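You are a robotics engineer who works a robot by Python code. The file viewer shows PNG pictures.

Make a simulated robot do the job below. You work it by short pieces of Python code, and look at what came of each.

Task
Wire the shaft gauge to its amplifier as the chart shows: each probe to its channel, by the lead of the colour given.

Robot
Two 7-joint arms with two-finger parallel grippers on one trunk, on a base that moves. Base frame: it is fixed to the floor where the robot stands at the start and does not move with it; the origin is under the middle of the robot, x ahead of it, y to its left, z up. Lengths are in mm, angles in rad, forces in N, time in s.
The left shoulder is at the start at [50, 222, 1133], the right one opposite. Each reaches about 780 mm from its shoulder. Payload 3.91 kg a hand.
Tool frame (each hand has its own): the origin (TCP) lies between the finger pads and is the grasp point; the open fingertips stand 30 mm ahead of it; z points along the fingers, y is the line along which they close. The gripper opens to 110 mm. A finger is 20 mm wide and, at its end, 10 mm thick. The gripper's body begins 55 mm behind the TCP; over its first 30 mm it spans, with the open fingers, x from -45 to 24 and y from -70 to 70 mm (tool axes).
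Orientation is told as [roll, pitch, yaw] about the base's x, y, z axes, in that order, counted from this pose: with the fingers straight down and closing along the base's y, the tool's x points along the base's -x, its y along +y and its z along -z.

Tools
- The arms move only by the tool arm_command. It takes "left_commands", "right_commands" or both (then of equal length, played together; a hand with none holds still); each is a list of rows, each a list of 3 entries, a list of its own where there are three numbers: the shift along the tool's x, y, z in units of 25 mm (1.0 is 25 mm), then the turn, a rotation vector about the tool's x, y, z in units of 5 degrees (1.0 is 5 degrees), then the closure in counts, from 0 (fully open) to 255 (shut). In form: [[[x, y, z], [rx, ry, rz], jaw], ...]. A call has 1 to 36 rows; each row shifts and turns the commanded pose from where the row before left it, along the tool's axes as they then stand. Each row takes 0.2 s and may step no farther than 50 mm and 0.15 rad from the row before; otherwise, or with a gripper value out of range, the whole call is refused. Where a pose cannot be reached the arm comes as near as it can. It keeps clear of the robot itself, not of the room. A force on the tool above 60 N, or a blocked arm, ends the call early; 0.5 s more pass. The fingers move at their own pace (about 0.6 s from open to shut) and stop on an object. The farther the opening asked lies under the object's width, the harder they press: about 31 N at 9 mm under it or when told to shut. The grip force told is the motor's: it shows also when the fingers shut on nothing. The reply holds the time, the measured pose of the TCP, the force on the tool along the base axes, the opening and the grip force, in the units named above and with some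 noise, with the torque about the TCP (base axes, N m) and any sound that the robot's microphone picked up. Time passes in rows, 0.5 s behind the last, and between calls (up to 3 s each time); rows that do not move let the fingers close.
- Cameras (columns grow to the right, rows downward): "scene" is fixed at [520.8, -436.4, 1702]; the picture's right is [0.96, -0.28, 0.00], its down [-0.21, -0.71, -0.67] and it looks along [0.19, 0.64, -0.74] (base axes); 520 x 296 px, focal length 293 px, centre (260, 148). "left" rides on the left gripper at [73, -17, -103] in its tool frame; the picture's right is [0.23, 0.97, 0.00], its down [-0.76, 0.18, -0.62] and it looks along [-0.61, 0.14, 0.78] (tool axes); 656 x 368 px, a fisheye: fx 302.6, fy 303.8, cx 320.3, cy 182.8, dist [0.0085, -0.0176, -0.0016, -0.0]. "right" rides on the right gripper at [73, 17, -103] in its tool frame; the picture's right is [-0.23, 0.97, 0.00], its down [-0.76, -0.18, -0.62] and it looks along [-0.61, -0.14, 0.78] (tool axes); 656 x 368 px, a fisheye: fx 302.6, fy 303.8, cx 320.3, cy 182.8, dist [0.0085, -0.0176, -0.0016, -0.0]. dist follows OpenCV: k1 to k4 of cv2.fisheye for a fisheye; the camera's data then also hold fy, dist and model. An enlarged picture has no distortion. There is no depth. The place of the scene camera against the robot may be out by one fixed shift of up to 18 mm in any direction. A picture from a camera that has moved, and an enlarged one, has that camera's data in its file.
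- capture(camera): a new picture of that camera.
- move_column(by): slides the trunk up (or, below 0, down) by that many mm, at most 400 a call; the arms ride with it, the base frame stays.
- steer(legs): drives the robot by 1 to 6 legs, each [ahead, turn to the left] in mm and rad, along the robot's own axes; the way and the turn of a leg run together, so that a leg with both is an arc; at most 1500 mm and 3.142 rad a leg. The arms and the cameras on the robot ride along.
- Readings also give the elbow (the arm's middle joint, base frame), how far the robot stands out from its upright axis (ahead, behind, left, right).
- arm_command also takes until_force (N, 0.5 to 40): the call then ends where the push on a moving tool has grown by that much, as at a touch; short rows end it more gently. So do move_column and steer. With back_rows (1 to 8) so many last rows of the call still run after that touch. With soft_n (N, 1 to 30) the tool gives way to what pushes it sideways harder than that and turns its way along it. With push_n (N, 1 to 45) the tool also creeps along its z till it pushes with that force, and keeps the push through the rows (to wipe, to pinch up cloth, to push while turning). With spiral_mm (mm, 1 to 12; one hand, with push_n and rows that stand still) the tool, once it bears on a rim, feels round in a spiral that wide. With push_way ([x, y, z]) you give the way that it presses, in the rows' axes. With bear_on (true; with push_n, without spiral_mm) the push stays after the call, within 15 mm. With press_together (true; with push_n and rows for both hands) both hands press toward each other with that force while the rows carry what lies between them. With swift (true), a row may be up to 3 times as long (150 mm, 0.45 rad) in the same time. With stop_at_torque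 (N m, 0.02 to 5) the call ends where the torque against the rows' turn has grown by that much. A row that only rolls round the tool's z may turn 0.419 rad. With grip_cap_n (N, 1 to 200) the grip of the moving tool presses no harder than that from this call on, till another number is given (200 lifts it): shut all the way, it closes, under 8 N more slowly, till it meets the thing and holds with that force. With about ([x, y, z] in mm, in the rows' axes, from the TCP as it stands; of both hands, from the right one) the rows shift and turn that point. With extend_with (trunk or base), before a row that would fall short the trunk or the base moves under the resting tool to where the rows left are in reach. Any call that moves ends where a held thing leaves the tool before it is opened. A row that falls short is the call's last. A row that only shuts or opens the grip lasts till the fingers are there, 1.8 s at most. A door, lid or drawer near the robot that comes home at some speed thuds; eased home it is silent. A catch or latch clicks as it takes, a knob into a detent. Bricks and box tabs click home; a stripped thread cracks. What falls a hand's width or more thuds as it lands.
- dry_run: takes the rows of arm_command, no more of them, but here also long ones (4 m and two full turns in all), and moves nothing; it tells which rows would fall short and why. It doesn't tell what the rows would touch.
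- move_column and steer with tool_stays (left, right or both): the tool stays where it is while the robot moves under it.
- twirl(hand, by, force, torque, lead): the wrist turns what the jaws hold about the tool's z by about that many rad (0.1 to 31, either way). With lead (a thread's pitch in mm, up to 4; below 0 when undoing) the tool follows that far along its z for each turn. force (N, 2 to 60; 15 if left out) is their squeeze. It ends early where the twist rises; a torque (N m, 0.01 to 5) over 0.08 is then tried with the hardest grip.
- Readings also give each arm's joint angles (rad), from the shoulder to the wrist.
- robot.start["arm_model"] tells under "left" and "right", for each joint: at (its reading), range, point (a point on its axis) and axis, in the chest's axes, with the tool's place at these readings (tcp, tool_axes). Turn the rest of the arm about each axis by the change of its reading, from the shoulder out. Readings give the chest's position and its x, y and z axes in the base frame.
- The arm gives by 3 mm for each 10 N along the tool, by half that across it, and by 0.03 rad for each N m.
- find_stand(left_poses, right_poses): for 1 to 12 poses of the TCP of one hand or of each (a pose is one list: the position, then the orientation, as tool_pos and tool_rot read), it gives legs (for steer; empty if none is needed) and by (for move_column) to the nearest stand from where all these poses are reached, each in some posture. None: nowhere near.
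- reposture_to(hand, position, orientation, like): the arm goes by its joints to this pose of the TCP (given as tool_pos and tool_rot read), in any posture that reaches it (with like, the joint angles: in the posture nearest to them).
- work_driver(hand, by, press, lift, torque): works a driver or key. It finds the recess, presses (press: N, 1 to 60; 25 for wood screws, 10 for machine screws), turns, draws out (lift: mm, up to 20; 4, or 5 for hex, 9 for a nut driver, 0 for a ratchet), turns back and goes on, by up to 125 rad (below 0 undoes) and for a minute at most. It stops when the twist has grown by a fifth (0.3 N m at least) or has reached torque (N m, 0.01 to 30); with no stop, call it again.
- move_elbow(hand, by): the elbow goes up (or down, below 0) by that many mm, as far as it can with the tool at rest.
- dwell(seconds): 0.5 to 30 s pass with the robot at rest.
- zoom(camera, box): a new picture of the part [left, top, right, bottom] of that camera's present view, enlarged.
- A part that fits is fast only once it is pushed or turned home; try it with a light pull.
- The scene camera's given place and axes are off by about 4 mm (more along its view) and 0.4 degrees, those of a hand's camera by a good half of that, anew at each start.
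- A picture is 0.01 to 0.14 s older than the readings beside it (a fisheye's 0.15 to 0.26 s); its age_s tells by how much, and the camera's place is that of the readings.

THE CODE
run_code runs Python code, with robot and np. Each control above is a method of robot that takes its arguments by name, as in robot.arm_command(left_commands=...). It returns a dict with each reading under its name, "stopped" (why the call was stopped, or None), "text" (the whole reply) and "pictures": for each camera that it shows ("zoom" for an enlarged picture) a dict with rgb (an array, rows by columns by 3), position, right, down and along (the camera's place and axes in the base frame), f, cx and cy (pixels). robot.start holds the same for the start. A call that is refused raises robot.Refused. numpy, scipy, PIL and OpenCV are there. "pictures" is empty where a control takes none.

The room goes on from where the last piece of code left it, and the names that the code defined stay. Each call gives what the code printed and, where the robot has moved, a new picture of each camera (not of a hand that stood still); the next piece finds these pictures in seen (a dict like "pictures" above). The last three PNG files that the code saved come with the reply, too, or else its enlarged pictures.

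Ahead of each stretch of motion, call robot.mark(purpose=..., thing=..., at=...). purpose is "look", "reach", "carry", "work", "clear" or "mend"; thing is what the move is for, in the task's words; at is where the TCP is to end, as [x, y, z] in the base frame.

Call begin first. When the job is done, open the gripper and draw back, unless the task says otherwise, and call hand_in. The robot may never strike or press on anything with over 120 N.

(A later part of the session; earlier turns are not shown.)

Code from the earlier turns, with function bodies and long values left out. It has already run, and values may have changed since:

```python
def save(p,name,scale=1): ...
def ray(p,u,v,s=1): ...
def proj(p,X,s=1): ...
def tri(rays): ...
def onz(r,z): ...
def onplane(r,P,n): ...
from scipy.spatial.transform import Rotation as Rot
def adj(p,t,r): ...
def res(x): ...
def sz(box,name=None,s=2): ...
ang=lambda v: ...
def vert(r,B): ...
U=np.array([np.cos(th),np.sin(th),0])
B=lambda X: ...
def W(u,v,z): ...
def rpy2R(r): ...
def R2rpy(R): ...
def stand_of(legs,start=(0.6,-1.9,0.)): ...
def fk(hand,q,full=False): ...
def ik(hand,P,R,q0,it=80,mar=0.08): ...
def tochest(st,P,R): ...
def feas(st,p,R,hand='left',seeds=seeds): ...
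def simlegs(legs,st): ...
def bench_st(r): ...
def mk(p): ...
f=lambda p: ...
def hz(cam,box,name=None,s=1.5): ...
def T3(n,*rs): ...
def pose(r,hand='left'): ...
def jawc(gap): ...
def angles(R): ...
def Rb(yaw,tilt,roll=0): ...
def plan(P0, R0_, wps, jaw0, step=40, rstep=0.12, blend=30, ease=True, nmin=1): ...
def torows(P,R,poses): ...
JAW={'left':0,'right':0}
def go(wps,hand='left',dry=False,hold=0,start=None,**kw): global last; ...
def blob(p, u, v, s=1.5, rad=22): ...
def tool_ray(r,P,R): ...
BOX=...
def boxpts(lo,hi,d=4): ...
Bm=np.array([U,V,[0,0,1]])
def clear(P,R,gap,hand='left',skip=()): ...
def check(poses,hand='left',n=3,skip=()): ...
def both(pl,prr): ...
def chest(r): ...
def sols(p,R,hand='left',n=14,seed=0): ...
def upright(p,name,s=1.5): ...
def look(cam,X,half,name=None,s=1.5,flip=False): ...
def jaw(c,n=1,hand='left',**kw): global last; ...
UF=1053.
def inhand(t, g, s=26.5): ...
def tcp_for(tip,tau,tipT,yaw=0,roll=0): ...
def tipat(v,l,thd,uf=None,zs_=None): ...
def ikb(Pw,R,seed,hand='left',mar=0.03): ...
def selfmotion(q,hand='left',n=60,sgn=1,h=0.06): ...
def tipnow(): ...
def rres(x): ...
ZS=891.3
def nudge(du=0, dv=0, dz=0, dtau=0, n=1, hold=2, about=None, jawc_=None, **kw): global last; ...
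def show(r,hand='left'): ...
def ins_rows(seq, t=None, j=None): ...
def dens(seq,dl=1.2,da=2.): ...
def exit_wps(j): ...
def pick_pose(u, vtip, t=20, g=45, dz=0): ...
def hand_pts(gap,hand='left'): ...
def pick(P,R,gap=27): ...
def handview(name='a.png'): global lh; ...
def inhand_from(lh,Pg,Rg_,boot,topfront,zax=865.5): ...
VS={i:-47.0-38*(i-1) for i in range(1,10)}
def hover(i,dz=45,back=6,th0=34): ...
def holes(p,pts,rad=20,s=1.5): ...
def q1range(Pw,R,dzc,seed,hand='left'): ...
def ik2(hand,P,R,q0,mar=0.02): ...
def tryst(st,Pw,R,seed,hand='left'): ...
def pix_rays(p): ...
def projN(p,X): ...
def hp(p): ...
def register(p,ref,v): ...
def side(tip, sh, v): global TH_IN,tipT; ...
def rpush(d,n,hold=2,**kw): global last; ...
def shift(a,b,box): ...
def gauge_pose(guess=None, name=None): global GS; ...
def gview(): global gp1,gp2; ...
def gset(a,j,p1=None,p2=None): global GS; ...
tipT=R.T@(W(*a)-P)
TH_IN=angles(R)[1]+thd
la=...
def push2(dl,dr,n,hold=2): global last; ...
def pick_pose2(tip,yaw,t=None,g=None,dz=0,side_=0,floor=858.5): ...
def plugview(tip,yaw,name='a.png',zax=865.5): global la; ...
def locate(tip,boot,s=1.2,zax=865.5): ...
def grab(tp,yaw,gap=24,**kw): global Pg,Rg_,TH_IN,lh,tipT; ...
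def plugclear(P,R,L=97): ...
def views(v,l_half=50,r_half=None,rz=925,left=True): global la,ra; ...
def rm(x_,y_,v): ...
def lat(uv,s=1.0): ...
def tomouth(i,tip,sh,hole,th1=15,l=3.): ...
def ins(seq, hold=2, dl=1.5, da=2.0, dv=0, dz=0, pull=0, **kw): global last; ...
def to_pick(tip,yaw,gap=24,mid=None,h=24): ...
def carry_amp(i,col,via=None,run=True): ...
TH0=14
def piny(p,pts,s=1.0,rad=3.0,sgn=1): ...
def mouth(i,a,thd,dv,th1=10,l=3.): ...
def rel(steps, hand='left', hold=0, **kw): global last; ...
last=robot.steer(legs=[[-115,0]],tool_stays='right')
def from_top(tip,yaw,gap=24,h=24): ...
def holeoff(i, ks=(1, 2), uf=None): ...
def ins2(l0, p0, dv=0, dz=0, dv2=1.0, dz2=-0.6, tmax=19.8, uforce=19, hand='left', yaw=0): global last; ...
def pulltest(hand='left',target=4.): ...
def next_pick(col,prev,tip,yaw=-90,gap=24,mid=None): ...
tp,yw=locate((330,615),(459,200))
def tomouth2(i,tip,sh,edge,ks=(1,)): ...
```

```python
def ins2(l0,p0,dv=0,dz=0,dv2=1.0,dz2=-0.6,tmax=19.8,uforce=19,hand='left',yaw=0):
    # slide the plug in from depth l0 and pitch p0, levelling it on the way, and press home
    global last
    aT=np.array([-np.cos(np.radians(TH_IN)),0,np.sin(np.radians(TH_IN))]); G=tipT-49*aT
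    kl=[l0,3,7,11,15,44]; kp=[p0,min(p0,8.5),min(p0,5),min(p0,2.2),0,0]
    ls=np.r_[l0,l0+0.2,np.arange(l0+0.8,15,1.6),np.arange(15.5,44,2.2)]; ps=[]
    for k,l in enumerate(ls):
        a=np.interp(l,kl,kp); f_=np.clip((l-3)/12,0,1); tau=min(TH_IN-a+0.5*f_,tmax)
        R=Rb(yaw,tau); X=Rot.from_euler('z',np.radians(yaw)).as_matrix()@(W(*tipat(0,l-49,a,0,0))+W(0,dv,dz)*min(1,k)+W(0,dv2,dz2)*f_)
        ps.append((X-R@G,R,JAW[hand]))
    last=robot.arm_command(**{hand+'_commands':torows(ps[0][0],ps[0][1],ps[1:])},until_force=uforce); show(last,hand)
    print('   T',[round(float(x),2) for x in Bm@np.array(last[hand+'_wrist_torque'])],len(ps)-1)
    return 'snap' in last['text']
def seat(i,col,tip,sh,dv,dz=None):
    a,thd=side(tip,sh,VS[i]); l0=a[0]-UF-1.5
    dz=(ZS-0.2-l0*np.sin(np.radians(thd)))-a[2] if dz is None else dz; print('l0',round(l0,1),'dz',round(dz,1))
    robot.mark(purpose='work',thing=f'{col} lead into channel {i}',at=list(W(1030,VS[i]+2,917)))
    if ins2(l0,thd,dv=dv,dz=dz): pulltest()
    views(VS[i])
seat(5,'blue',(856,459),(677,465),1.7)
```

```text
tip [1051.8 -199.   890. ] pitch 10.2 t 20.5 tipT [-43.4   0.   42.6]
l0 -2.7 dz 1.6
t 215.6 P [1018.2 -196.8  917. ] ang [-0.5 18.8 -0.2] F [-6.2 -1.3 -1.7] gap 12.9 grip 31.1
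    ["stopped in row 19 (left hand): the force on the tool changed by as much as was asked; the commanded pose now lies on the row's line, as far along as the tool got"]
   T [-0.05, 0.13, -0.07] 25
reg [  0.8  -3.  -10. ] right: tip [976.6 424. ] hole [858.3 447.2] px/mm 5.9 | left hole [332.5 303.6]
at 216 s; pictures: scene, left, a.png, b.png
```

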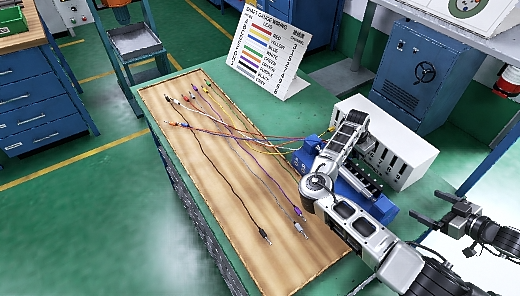

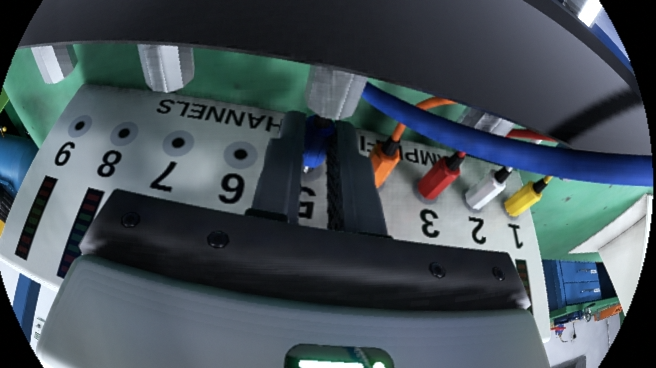

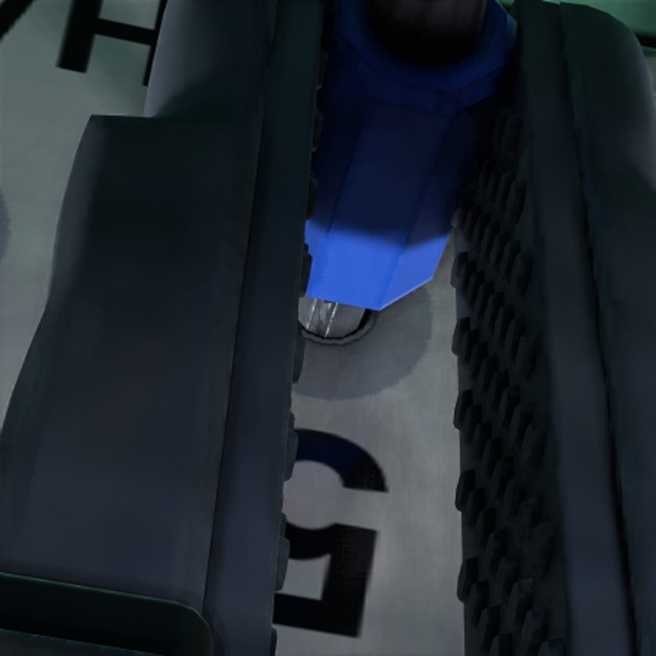

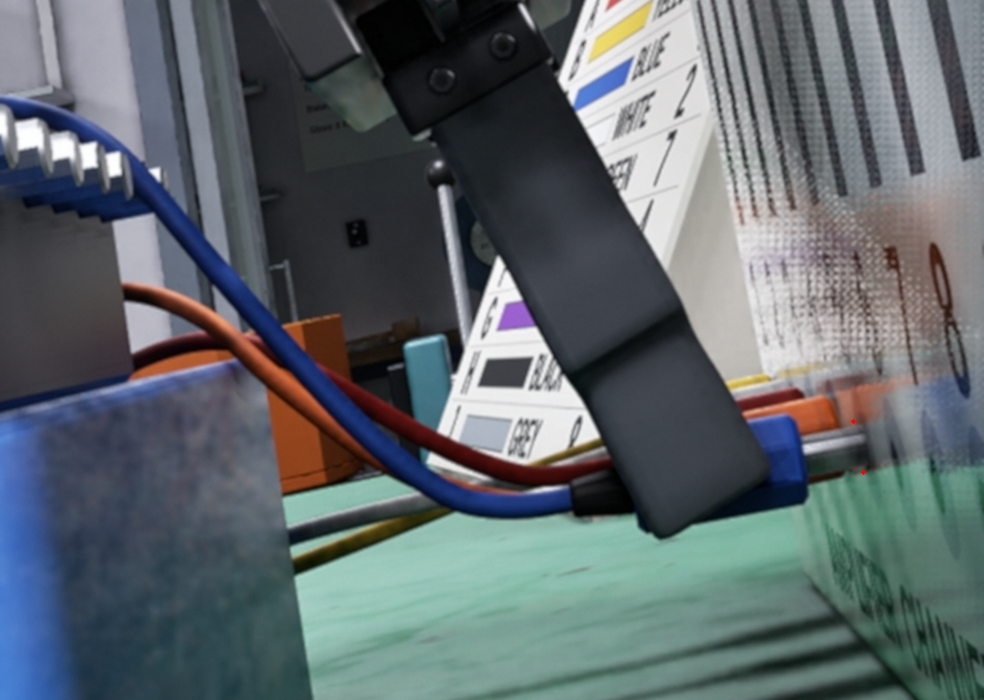

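```python
for p in [(571,496),(620,492),(806,457),(865,447),(700,521),(806,501)]: print(p,rm(*p,VS[5]))
P,R=pose(last); print(clear(P,R,13)[:4])
for t in (19,20,21,22):
    for l in (19,29):
        Pq,Rq=tcp_for(tipat(VS[5],l,0),t,tipT); print(t,l,B(Pq),clear(Pq,Rq,13)[:3])
```

```text
(571, 496) [1006.3 -199.   893.6]
(620, 492) [1014.  -199.   892.6]
(806, 457) [1044.4 -199.   891.6]
(865, 447) [1054.1 -199.   891.1]
(700, 521) [1025.7 -199.   885.6]
(806, 501) [1043. -199.  885.]
[(8.4, 'cam', 'shaft'), (12.1, 'side', 'amp'), (14.0, 'cam', 'bar'), (15.5, 'finger', 'amp')]
19 19 [1017.1 -199.   917.4] [(7.5, 'cam', 'shaft'), (13.7, 'side', 'amp'), (14.4, 'cam', 'bar')]
19 29 [1027.1 -199.   917.4] [(3.7, 'side', 'amp'), (6.7, 'finger', 'amp'), (11.0, 'cam', 'bar')]
20 19 [1016.6 -199.   916.5] [(4.4, 'cam', 'shaft'), (13.0, 'cam', 'bar'), (13.8, 'cam', 'probes')]
20 29 [1026.6 -199.   916.5] [(5.3, 'side', 'amp'), (6.7, 'finger', 'amp'), (8.7, 'cam', 'bar')]
21 19 [1016.2 -199.   915.5] [(1.9, 'cam', 'shaft'), (10.9, 'cam', 'probes'), (12.2, 'cam', 'bar')]
21 29 [1026.2 -199.   915.5] [(6.0, 'cam', 'shaft'), (6.5, 'cam', 'bar'), (6.7, 'finger', 'amp')]
22 19 [1015.8 -199.   914.5] [(-0.5, 'cam', 'shaft'), (8.4, 'cam', 'probes'), (12.1, 'cam', 'bar')]
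22 29 [1025.8 -199.   914.5] [(2.5, 'cam', 'shaft'), (4.3, 'cam', 'bar'), (6.7, 'finger', 'amp')]
at 216 s; pictures: none, as the robot has not moved
```

```python
rel([(-1,-0.3,-1.8,0.3,2),(20,0,0,0,10)],until_force=18)
if 'snap' in last['text']: pulltest()
views(VS[5])
```

```text
t 218.6 P [1029.3 -195.6  916.6] ang [-0.4 19.6 -0.4] F [-5.8 -4.2  0.2] gap 12.9 grip 31.2
    ['heard: snap', "stopped in row 12 (left hand): the force on the tool changed by as much as was asked; the commanded pose now lies on the row's line, as far along as the tool got"]
   T [-0.09, 0.12, -0.15]
t 219.4 P [1029.  -196.1  916.1] ang [-0.1 20.5 -0.1] F [ 3.  -2.5 -0.5] gap 12.9 grip 31.0
   T [-0.06, -0.0, -0.15]
reg [  0.8  -8.  -14. ] right: tip [1033.6  398.3] hole [849.9 441.4] px/mm 5.9 | left hole [331.9 304.9]
at 219 s; pictures: scene, left, a.png, b.png
```

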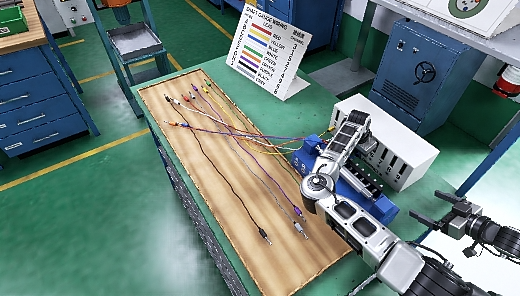

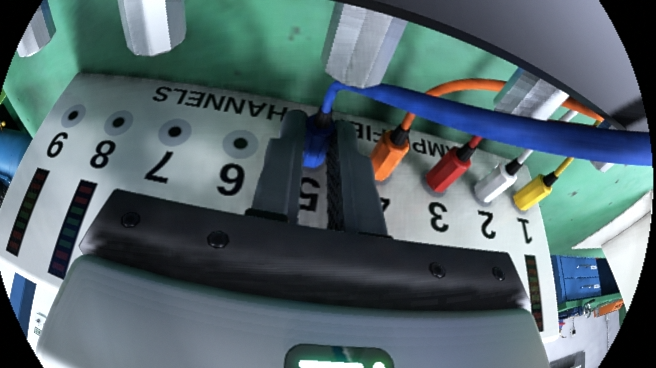

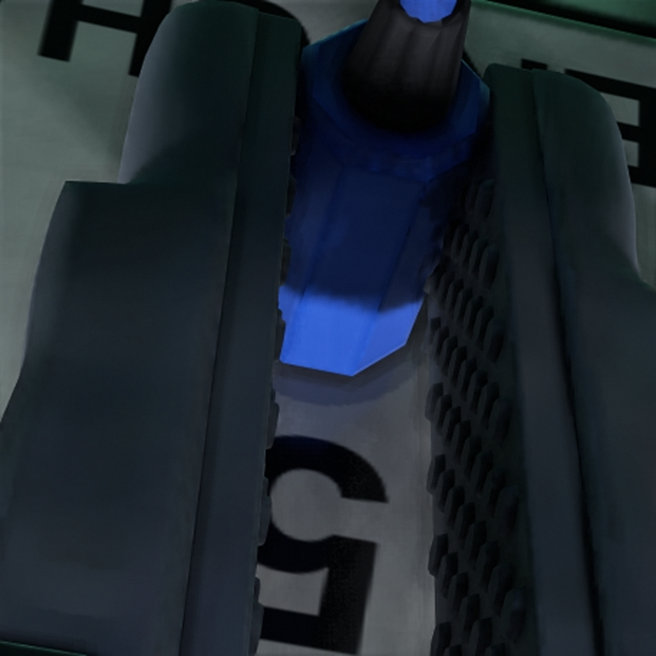

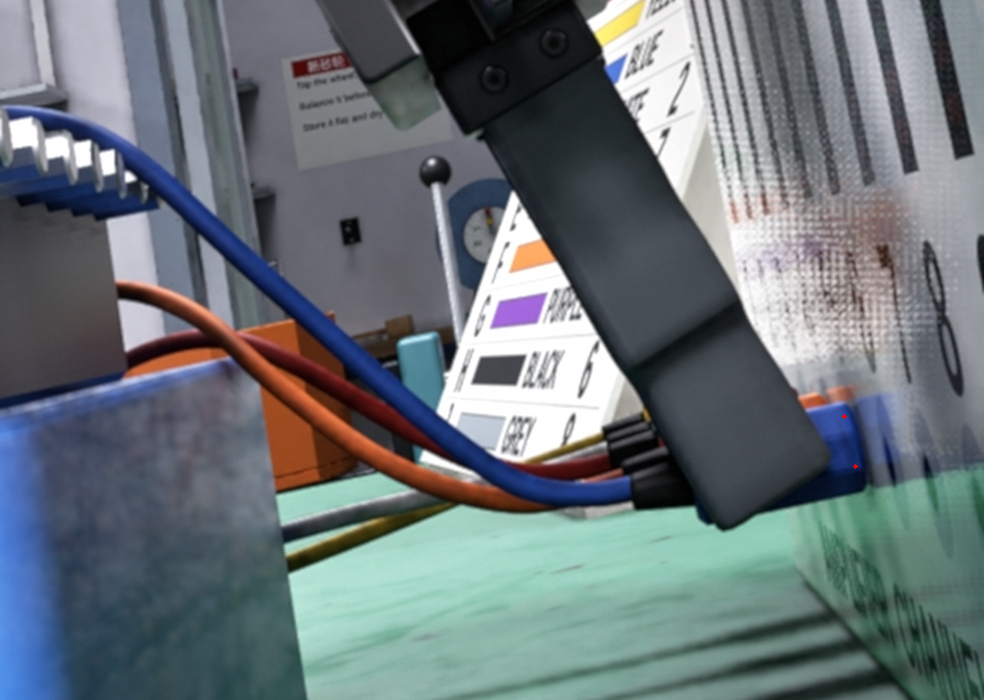

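```python
next_pick('black','blue lead in channel 5',(581,-291))
```

```text
clear [(15.6, 0, ('finger', 'amp')), (23.2, 19, ('finger', 'tray')), (29.7, 19, ('finger', 'table'))]
22 every row is in reach
t 220.0 P [1026.  -194.8  916.2] ang [-0.2 20.1  0.2] F [-0.1  0.4  0.1] gap 23.8 grip 0.0
t 224.9 P [ 582.8 -237.7  914.1] ang [-89.9  20.2   0.2] F [-0.4  0.3  0.3] gap 23.8 grip 0.1
[1.396, 2.302, -1.731, 1.487, 1.881, -1.606, -2.674]
expect tip [339.3 610. ] boot [463.3 195.6]
at 225 s; pictures: scene, left, a.png
```

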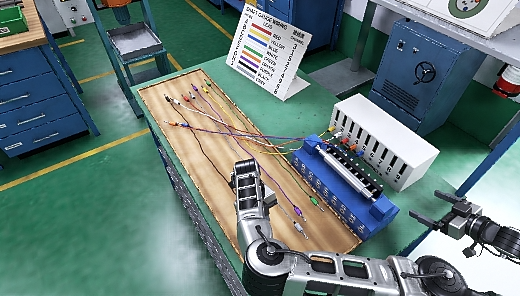

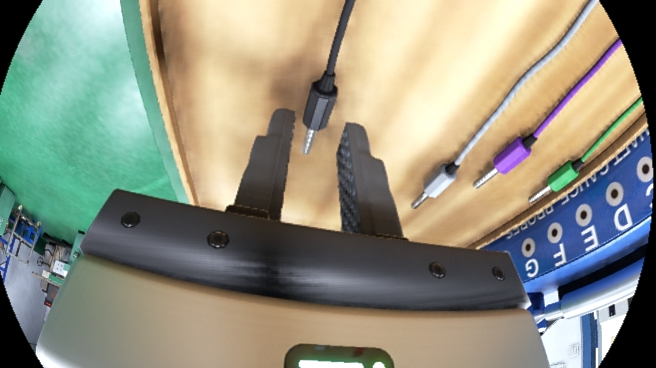

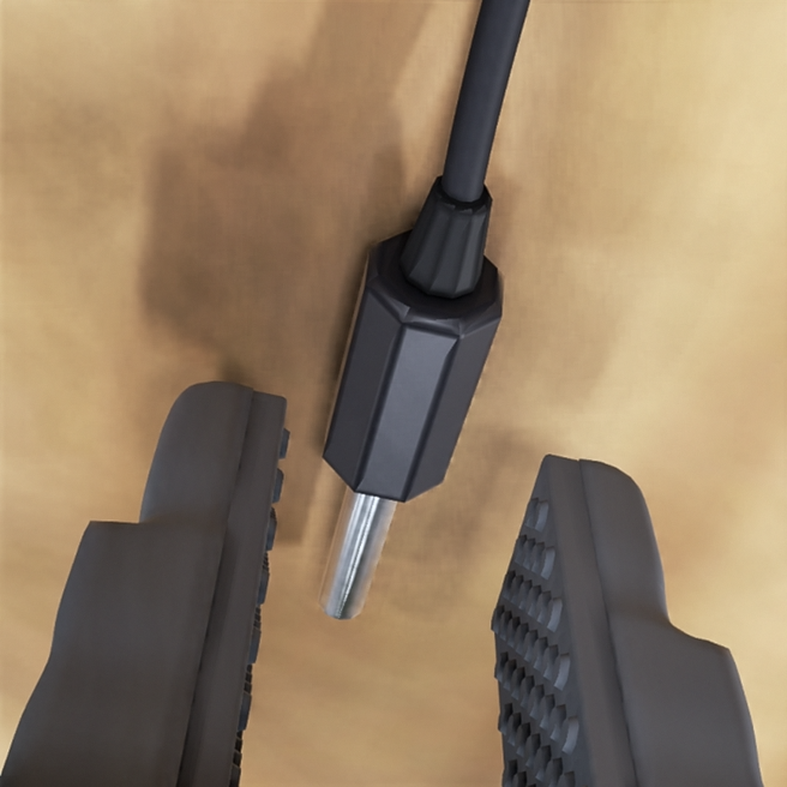

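```python
tp,yw=locate((339,609),(466,190))
grab(tp,yw,gap=24); save(lh,'g.png',0.8)
if abs(last['left_finger_gap']-13)<0.6: carry_amp(6,'black')
```

```text
tip [ 581.2 -290.3] yaw -90.1 len 67.4
t 225.8 P [ 579.2 -236.7  894. ] ang [-89.9  20.2   0.2] F [ 0.2 -0.2  1.2] gap 23.8 grip 0.0
t 227.6 P [ 581.4 -235.4  890.3] ang [-90.2  19.9  -0.3] F [ 0.2  0.7 -0.4] gap 23.8 grip 0.1
    ["stopped in row 6 (left hand): the force on the tool changed by as much as was asked; the commanded pose now lies on the row's line, as far along as the tool got"]
t 228.3 P [ 581.3 -235.2  889.8] ang [-90.2  19.9  -0.3] F [-0.2 -0.2  0.1] gap 13.0 grip 31.1
tipT [-43.6   0.   41.6] 19.881635491039553
clear [(22.5, 19, ('side', 'amp')), (38.5, 19, ('body', 'amp')), (39.2, 19, ('finger', 'probes'))]
plug [(2.1, 'gauge'), (6.9, 'amp'), (7.1, 'probes')]
25 every row is in reach
t 232.6 P [ 990.8 -236.  1050.7] ang [0.  6.  0.1] F [-0.1  0.4 -0.4] gap 13.0 grip 31.4
t 234.7 P [1003.4 -237.1  939.6] ang [-0.   5.9 -0.3] F [-0.1 -0.2  1. ] gap 13.0 grip 31.0
[0.85, 1.309, -0.668, 1.431, 1.398, -1.644, -0.211] tip [1051.  -237.3  902.7]
reg [  0.9  -7.  -12. ] right: tip [821.6 371. ] hole [848.2 439.9] px/mm 5.9 | left hole [330.3 311.9]
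at 235 s; pictures: scene, left, g.png, a.png, b.png
```

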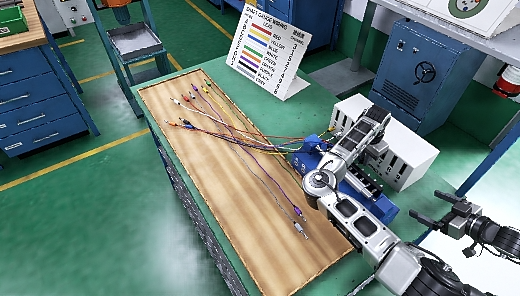

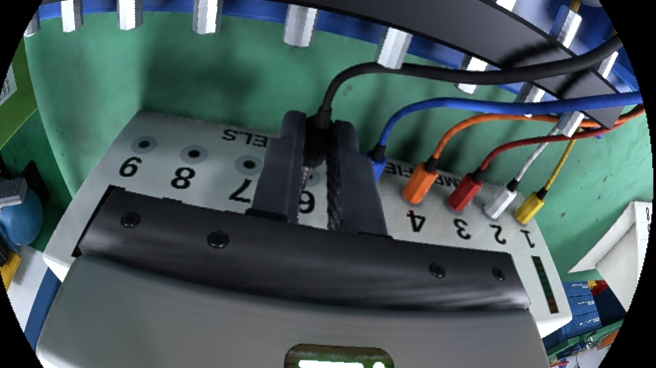

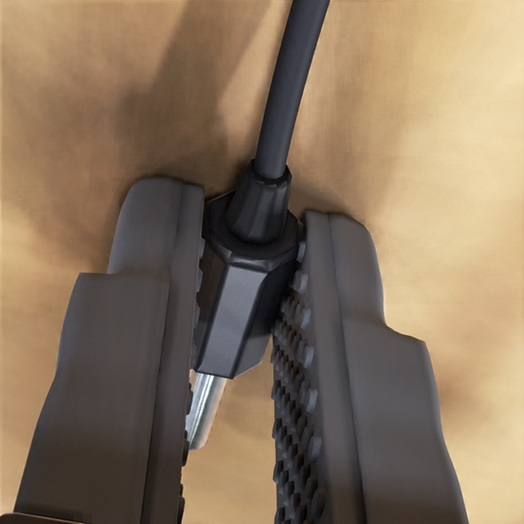

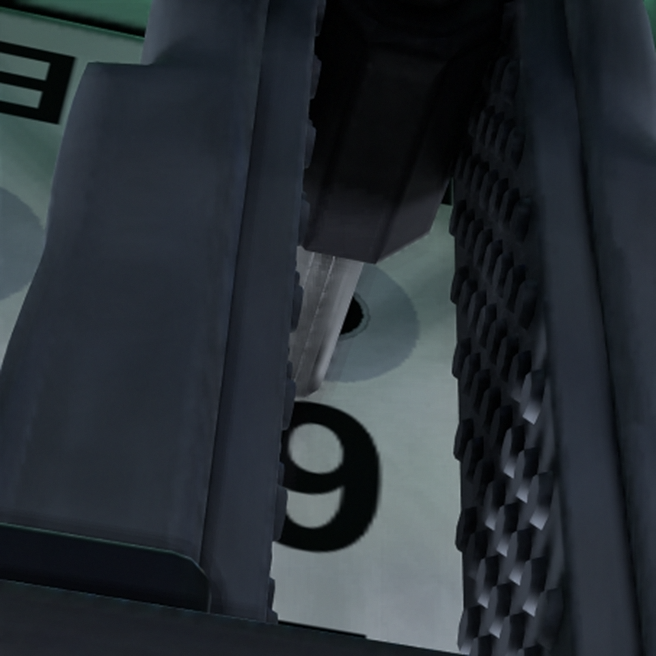

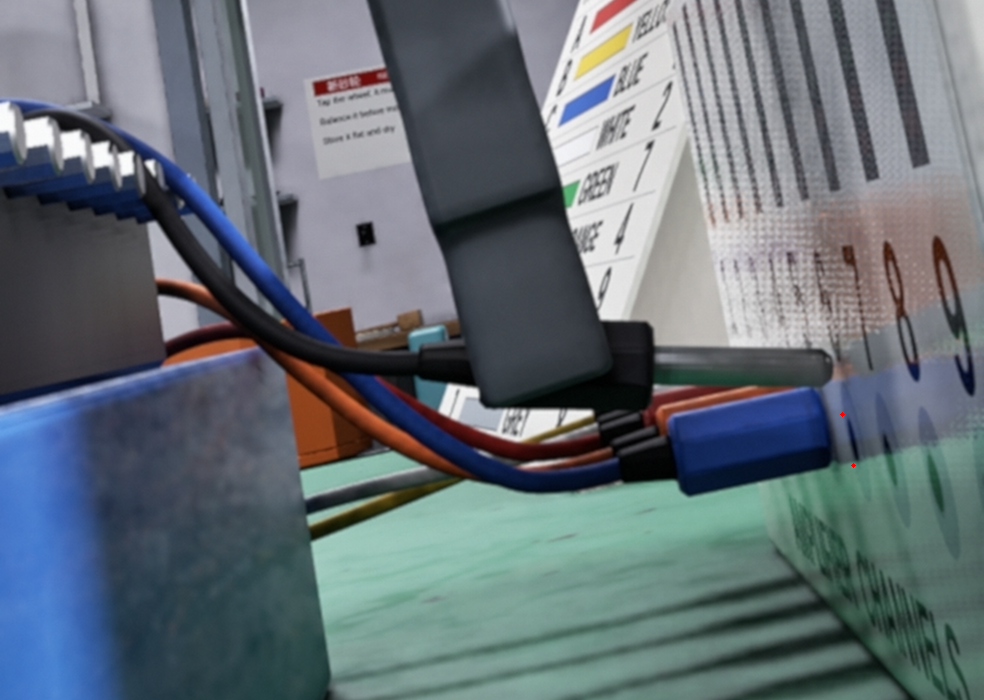

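```python
tomouth2(6,(832,367),(654,366),[(324,386),(343,325),(362,265)],ks=(2,))
```

```text
tip [1052.9 -237.   903. ] pitch 12.1 t 18.0 tipT [-45.4   0.   41.5]
socket from neighbours [[1054.5, -238.0, 890.0]]
[-2.81, -2.97, -3.09] -0.55
t 236.0 P [ 997.3 -236.2  926.9] ang [ 0.1  7.6 -0.1] F [0.  0.1 0.2] gap 13.0 grip 31.1
   tip [1047.8 -236.2  891.8] T [0.03, 0.05, -0.01]
reg [  0.9  -7.  -11. ] right: tip [816.  445.2] hole [848.3 441.5] px/mm 5.9 | left hole [333.3 303.8]
at 236 s; pictures: scene, left, a.png, b.png
```

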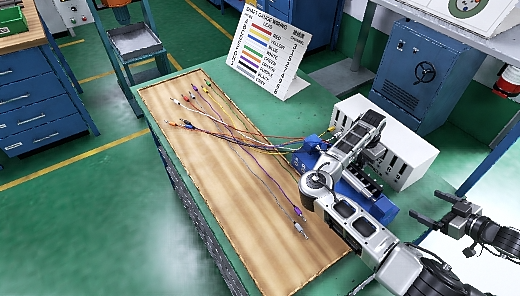

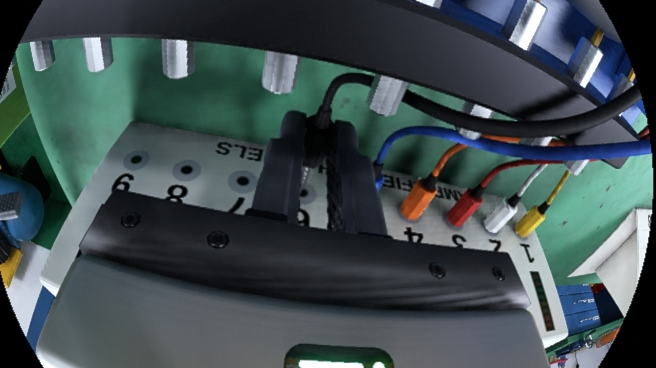

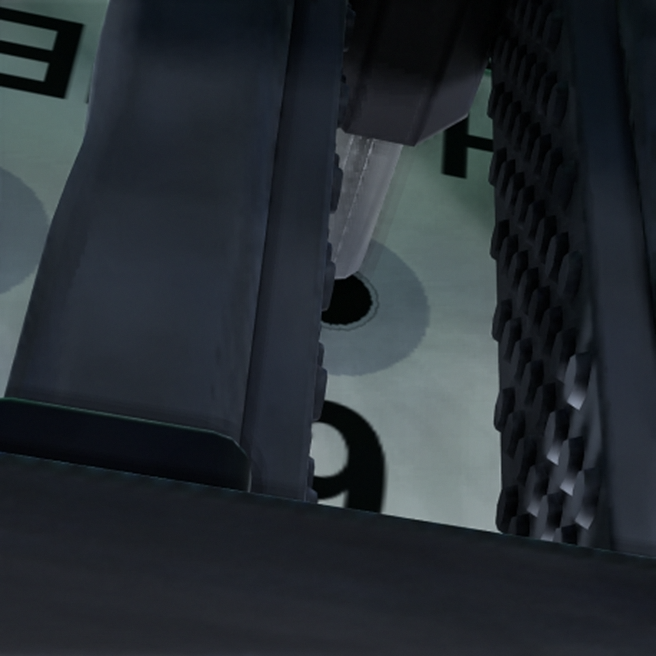

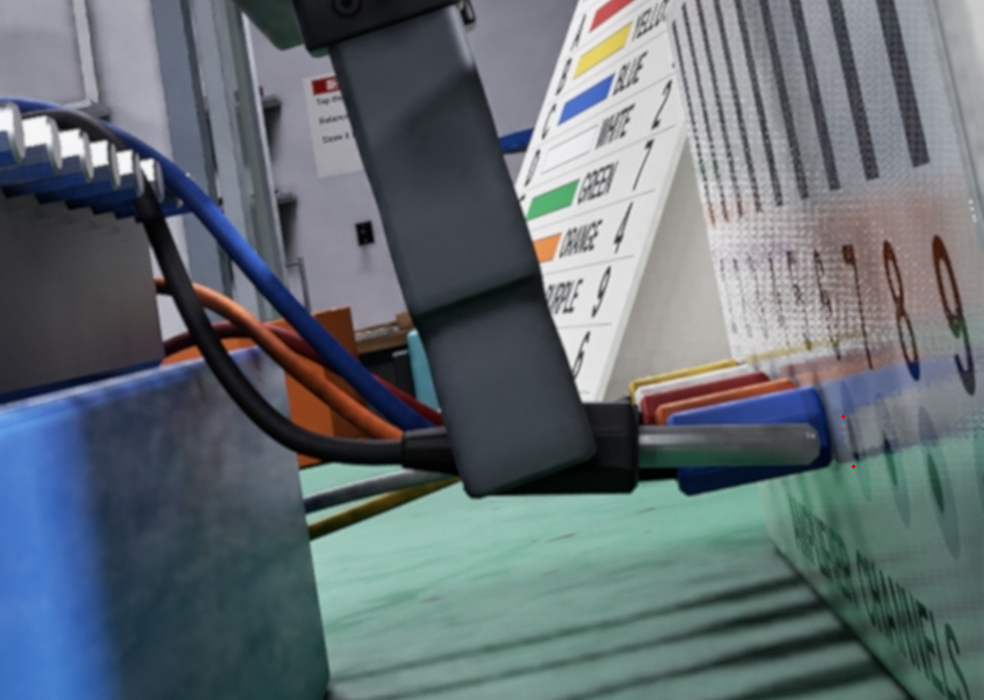

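```python
def seat(i,col,tip,sh,edge,hole,dv2=0.4,dz2=-1.7):
    a,thd=side(tip,sh,VS[i]); l0=a[0]-UF-1.5
    py=piny(la,edge); P,R=pose(last); hy=(R.T@(onplane(ray(la,*hole,1.0),W(UF+1.5,0,0),U)-P))[1]; dv=hy-np.mean(py)+0.2
    dz=(ZS-0.2-l0*np.sin(np.radians(thd)))-a[2]; print('l0',round(l0,1),'dz',round(dz,1),'dv',round(dv,1))
    robot.mark(purpose='work',thing=f'{col} lead into channel {i}',at=list(W(1030,VS[i]+2,917)))
    if ins2(l0,thd,dv=dv,dz=dz,dv2=dv2,dz2=dz2): pulltest()
    views(VS[i])
seat(6,'black',(820,444),(639,448),[(360,266),(382,205),(403,148)],(345,300))
```

```text
tip [1048.4 -237.   891.9] pitch 10.7 t 18.4 tipT [-46.    0.   41.5]
l0 -6.1 dz 0.4 dv 2.8
t 242.0 P [1026.8 -234.7  916.4] ang [-0.5 18.4 -0.6] F [-5.  -3.8  1.3] gap 13.0 grip 30.9
    ['heard: snap', "stopped in row 27 (left hand): the force on the tool changed by as much as was asked; the commanded pose now lies on the row's line, as far along as the tool got"]
   T [-0.06, 0.15, -0.12] 27
t 242.9 P [1026.  -234.4  915. ] ang [-0.3 19.3 -0.3] F [ 0.5 -2.5  0.7] gap 13.0 grip 30.7
   T [-0.1, 0.03, -0.13]
reg [  0.8  -8.  -12. ] right: tip [1021.1  401. ] hole [846.3 439.5] px/mm 5.9 | left hole [333.4 304.3]
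at 243 s; pictures: scene, left, a.png, b.png
```

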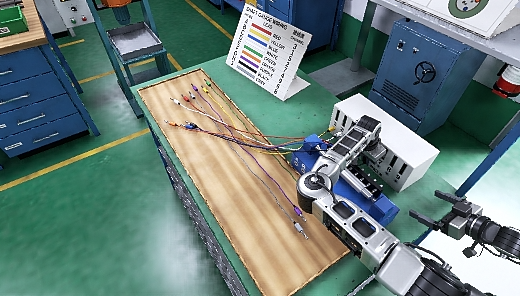

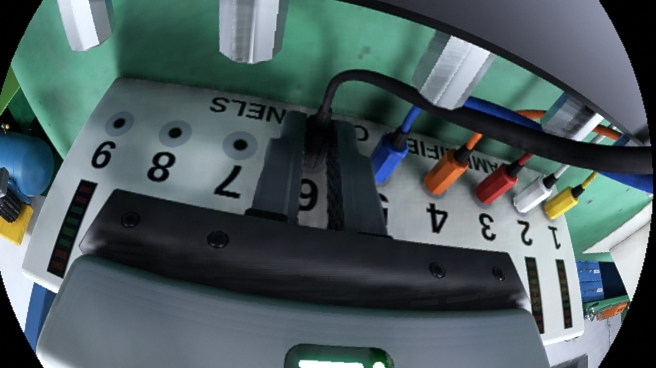

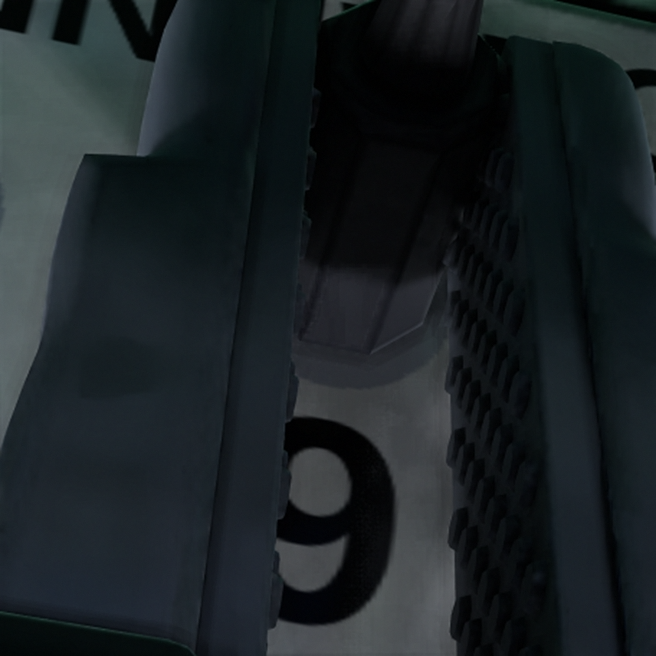

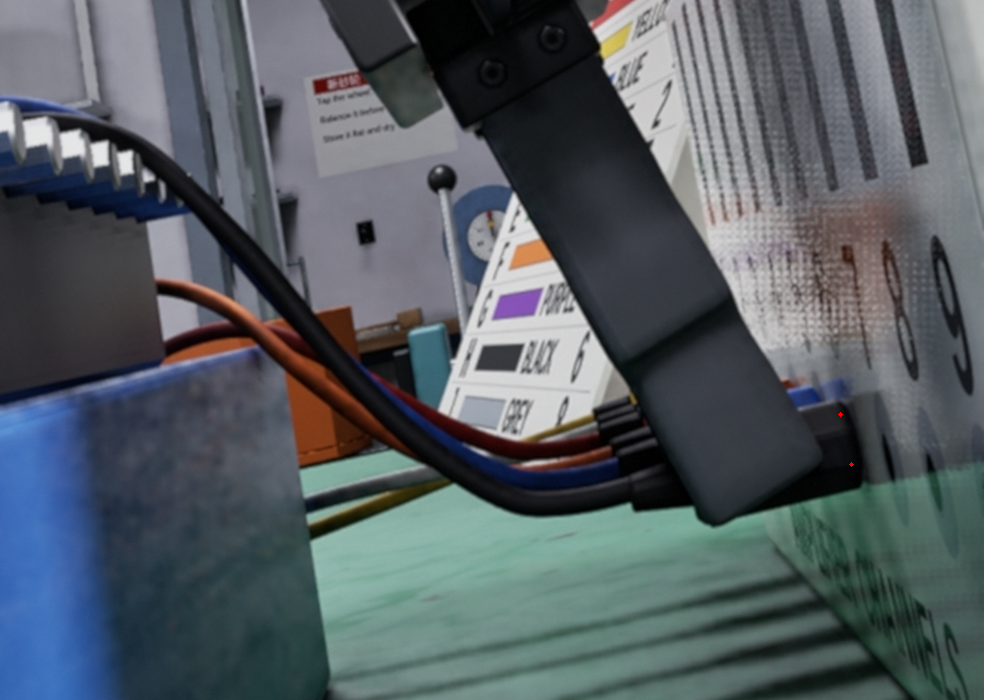

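```python
rel([(-1.5,0,0,0,1)],hold=2)
BOX['rimB']=([808,-432,853],[814,656,868])
print(clear(*pick_pose2((784.5,-291.5),-90),21)[:5])
def pulltest(hand='left',target=4.):
    F=(Bm@np.array(last[hand+'_wrist_force']))[0]; d=np.clip((target-F)/2.2,1.5,5)
    rel([(-d,0,0,0,2)],hand=hand,hold=2)
def carry_amp(i,col,via=None,run=True):
    v=VS[i]; Ph,Rh=hover(i,dz=15,back=8,th0=TH0); hb=B(Ph); P,R=pose(last); b=B(P); an=angles(R)
    wl=[(W(b[0],b[1]+6,b[2]+45),Rb(an[0],an[1]-3),255),
        (W(min(b[0]+70,790),(b[1]+v)/2+20,1040),Rb(an[0]/2,10),255),(W(880,v+5,1062),Rb(-4,6),255),(W(hb[0]-2,v,1055),Rh,255)]
    if via is not None: wl[:2]=via
    pl=plan(P,R,wl+[(Ph+W(0,0,55),Rh,255)],255,ease=False); pl=[((P+pl[0][0])/2,R,255)]+pl
    pl+=[(Ph+W(0,0,z_),Rh,255) for z_ in (30,12,3,0,0,0)]
    check(pl[1:]); print('plug',sorted(plugclear(p[0],p[1]) for p in pl[3:])[:3])
    pl2=pl+[(*tcp_for(tipat(v,l,a),TH_IN-a,tipT),255) for l,a in [(0,TH0),(8,6),(18,3),(30,1)]]
    d=robot.dry_run(left_commands=torows(P,R,pl2)[:36])['text']; print(len(pl2),d)
    if 'every row' not in d or not run: return
    robot.mark(purpose='carry',thing=f'{col} lead to channel {i}',at=list(tcp_for(tipat(v,28,0),TH_IN,tipT)[0]))
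    globals()['last']=robot.arm_command(left_commands=torows(P,R,pl)); show(last); print(last['left_joint angles'],'tip',tipnow())
    views(v)
next_pick('green','black lead in channel 6',(784.5,-291.5),mid=(W(790,-240,1035),Rb(-50,12),jawc(24)))
```

```text
t 243.6 P [1025.9 -234.5  914.9] ang [-0.3 19.4 -0.3] F [ 4.8 -2.5  0.9] gap 13.0 grip 31.2
   T [-0.05, 0.01, -0.16]
[(-0.8, 'finger', 'tray'), (3.0, 'finger', 'rimB'), (5.7, 'finger', 'table'), (8.5, 'finger', 'gauge'), (9.0, 'body', 'gauge')]
clear [(6.9, 18, ('finger', 'gauge')), (14.8, 19, ('finger', 'rimB')), (18.6, 0, ('finger', 'amp'))]
22 every row is in reach
t 244.6 P [1026.6 -234.5  916.2] ang [-0.3 19.4 -0.3] F [ 0.1 -0.3 -0.1] gap 23.8 grip 0.1
t 249.5 P [ 781.7 -236.3  914.3] ang [-89.6  19.9  -0.3] F [0.9 0.5 0. ] gap 23.8 grip 0.1
[1.094, 1.904, -1.4, 1.539, 2.016, -1.51, -2.225]
expect tip [325.3 610.7] boot [466.1 198.9]
at 250 s; pictures: scene, left, a.png
```

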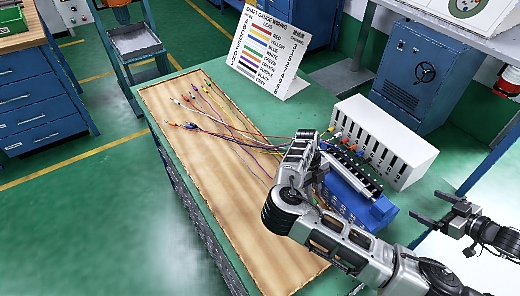

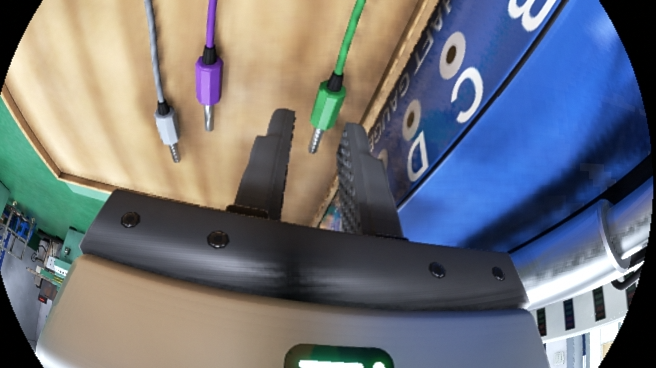

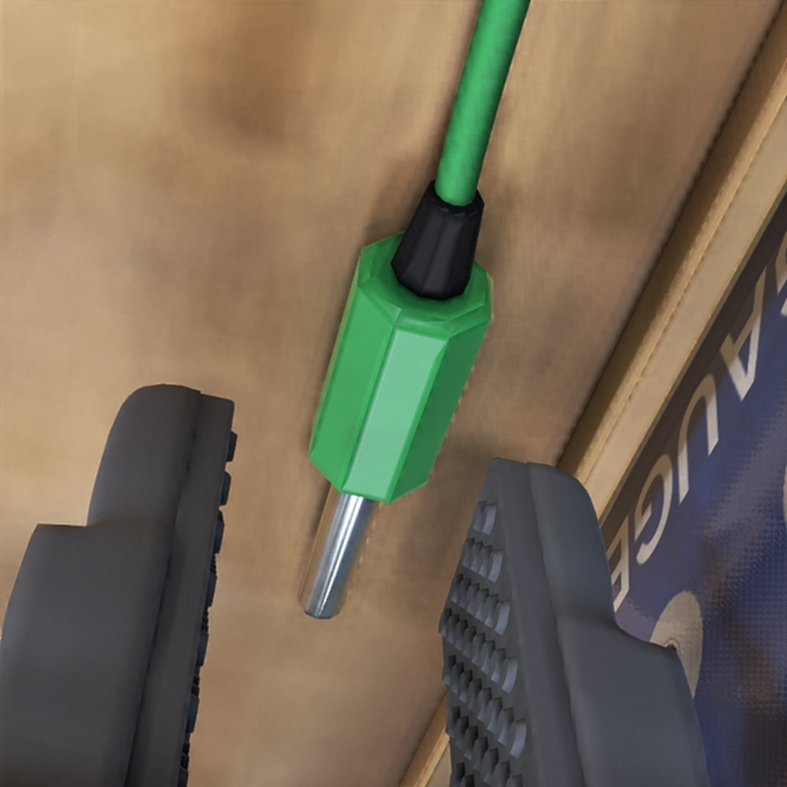

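```python
tp,yw=locate((320,608),(458,195))
for p,z in [((553,460),858.5),((680,200),858.5),((575,470),868),((740,130),868)]: print(p,B(onz(ray(la,*p,1.2),z)))
grab(tp,yw,gap=21); save(lh,'g.png',0.8)
b=B(pose(last)[0])
via=[(W(b[0]-6,b[1]+6,b[2]+50),Rb(-90,17),255),(W(775,-235,1045),Rb(-60,10),255)]
if abs(last['left_finger_gap']-13)<0.6: carry_amp(7,'green',via=via,run=False)
```

```text
tip [ 784.  -291.3] yaw -89.9 len 66.9
(553, 460) [ 806.1 -262.4  858.5]
(680, 200) [ 806.1 -223.8  858.5]
(575, 470) [ 805.9 -253.7  868. ]
(740, 130) [ 805.2 -209.   868. ]
t 250.5 P [ 784.9 -234.1  898.1] ang [-89.5  20.1  -0.1] F [ 0.4 -0.2 -0.5] gap 20.7 grip 0.1
t 252.6 P [ 783.9 -235.3  889.9] ang [-90.   20.   -0.1] F [-0.2 -0.  -0.1] gap 20.7 grip 0.1
    ["stopped in row 8 (left hand): the force on the tool changed by as much as was asked; the commanded pose now lies on the row's line, as far along as the tool got"]
t 253.4 P [ 784.  -235.3  889.9] ang [-90.   20.   -0.1] F [ 0.   0.7 -0.1] gap 12.9 grip 31.0
tipT [-44.3   0.   42.1] 19.99622705006573
clear [(23.7, 0, ('finger', 'gauge')), (24.2, 22, ('side', 'amp')), (31.7, 0, ('body', 'shaft'))]
plug [(0.9, 'probes'), (1.8, 'gauge'), (1.8, 'gauge')]
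30 every row is in reach
at 253 s; pictures: scene, left, a.png, g.png
```

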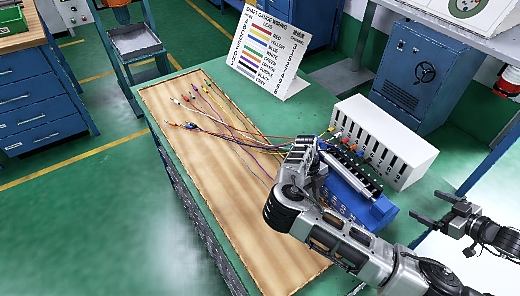

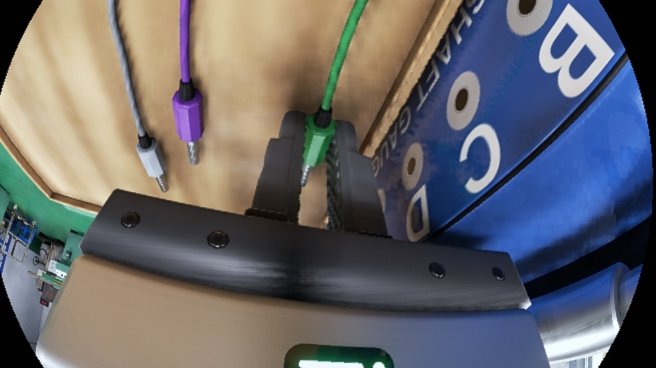

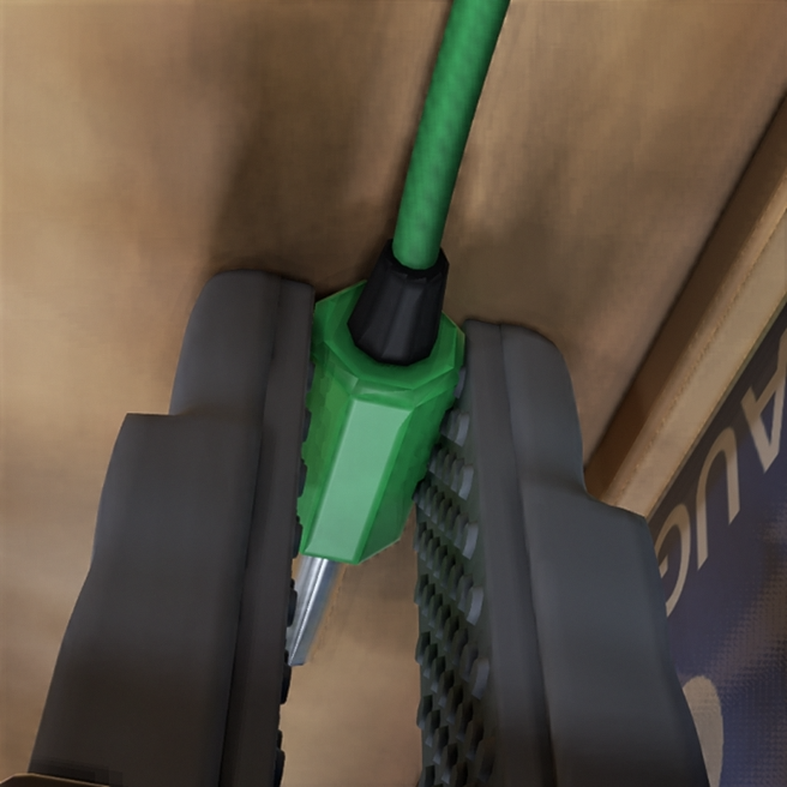

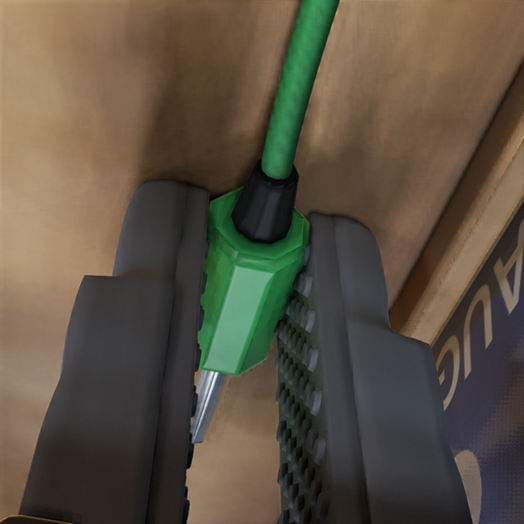

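```python
carry_amp(7,'green',via=via)
```

```text
clear [(23.7, 0, ('finger', 'gauge')), (24.2, 22, ('side', 'amp')), (31.7, 0, ('body', 'shaft'))]
plug [(0.9, 'probes'), (1.8, 'gauge'), (1.8, 'gauge')]
30 every row is in reach
t 258.7 P [ 997.4 -278.6  944.7] ang [-0.3  6.3  0.1] F [-1.1  0.8 -0.3] gap 12.9 grip 31.0
[0.764, 1.367, -0.614, 1.632, 1.438, -1.627, -0.065] tip [1046.  -278.8  907.7]
reg [  0.9  -7.  -11. ] right: tip [785.7 343.2] hole [845.2 435.6] px/mm 5.8 | left hole [329.9 311.5]
at 259 s; pictures: scene, left, a.png, b.png
```

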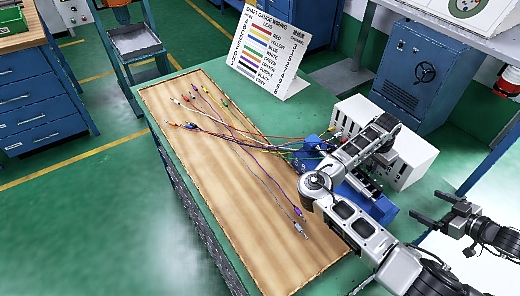

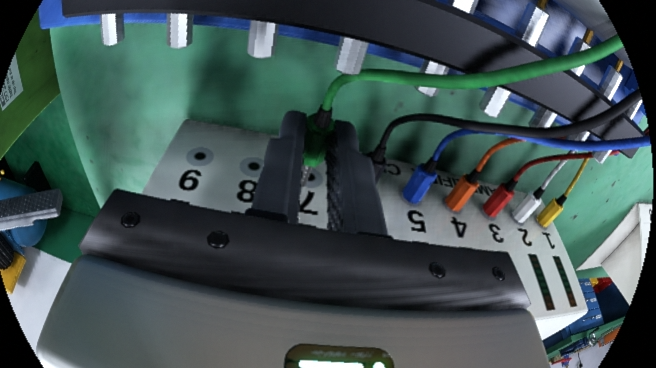

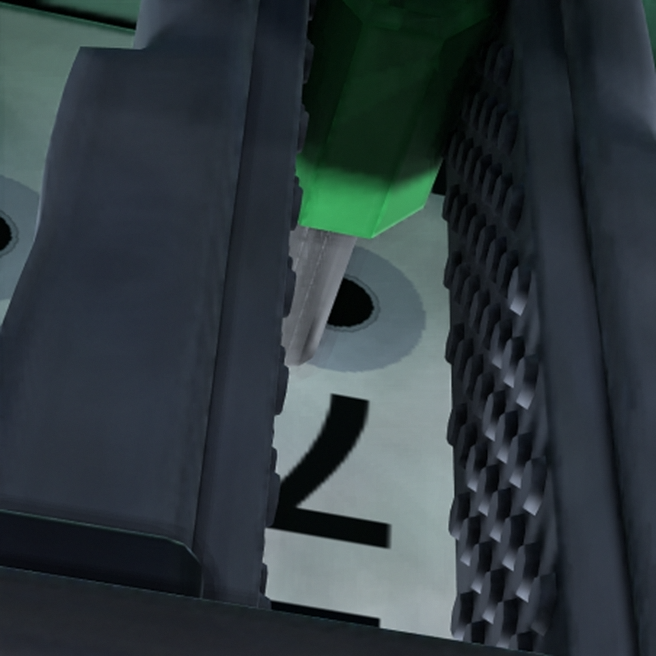

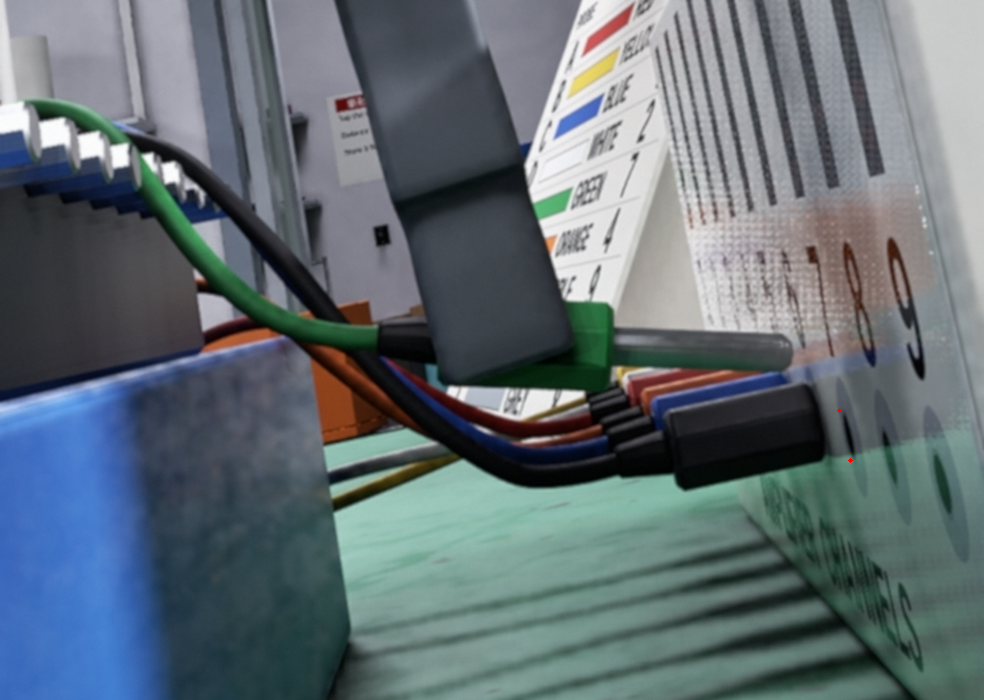

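```python
def tomouth3(i,tip,sh,edge,hole,hs):
    a,thd=side(tip,sh,VS[i]); h=rm(*hs,VS[i]); py=piny(la,edge); P,R=pose(last); hy=(R.T@(onplane(ray(la,*hole,1.0),W(UF+1.5,0,0),U)-P))[1]; print(py,round(hy,2),'hole',h)
    th1=10; l=4.
    nudge(du=h[0]-l*np.cos(np.radians(th1))-a[0],dv=hy-np.mean(py)+0.3,dz=h[2]+l*np.sin(np.radians(th1))-a[2],dtau=thd-th1,n=4,hold=2,until_force=5)
    views(VS[i])
tomouth3(7,(793,352),(614,347),[(316,356),(336,297),(356,240)],(346,301),(851,436))
```

```text
tip [1047.4 -275.   905.9] pitch 13.3 t 19.6 tipT [-45.4   0.   44.1]
[-1.47, -1.54, -1.54] 5.42 hole [1053.9 -275.   891. ]
t 260.1 P [ 996.3 -269.2  927.5] ang [-0.2  9.7  0.1] F [-0.1  0.   0. ] gap 12.9 grip 30.7
   tip [1048.4 -269.4  891.7] T [-0.03, -0.01, -0.02]
reg [  0.9  -7.  -12. ] right: tip [812.7 435. ] hole [845.4 434.2] px/mm 5.8 | left hole [334.9 302.7]
at 260 s; pictures: scene, left, a.png, b.png
```

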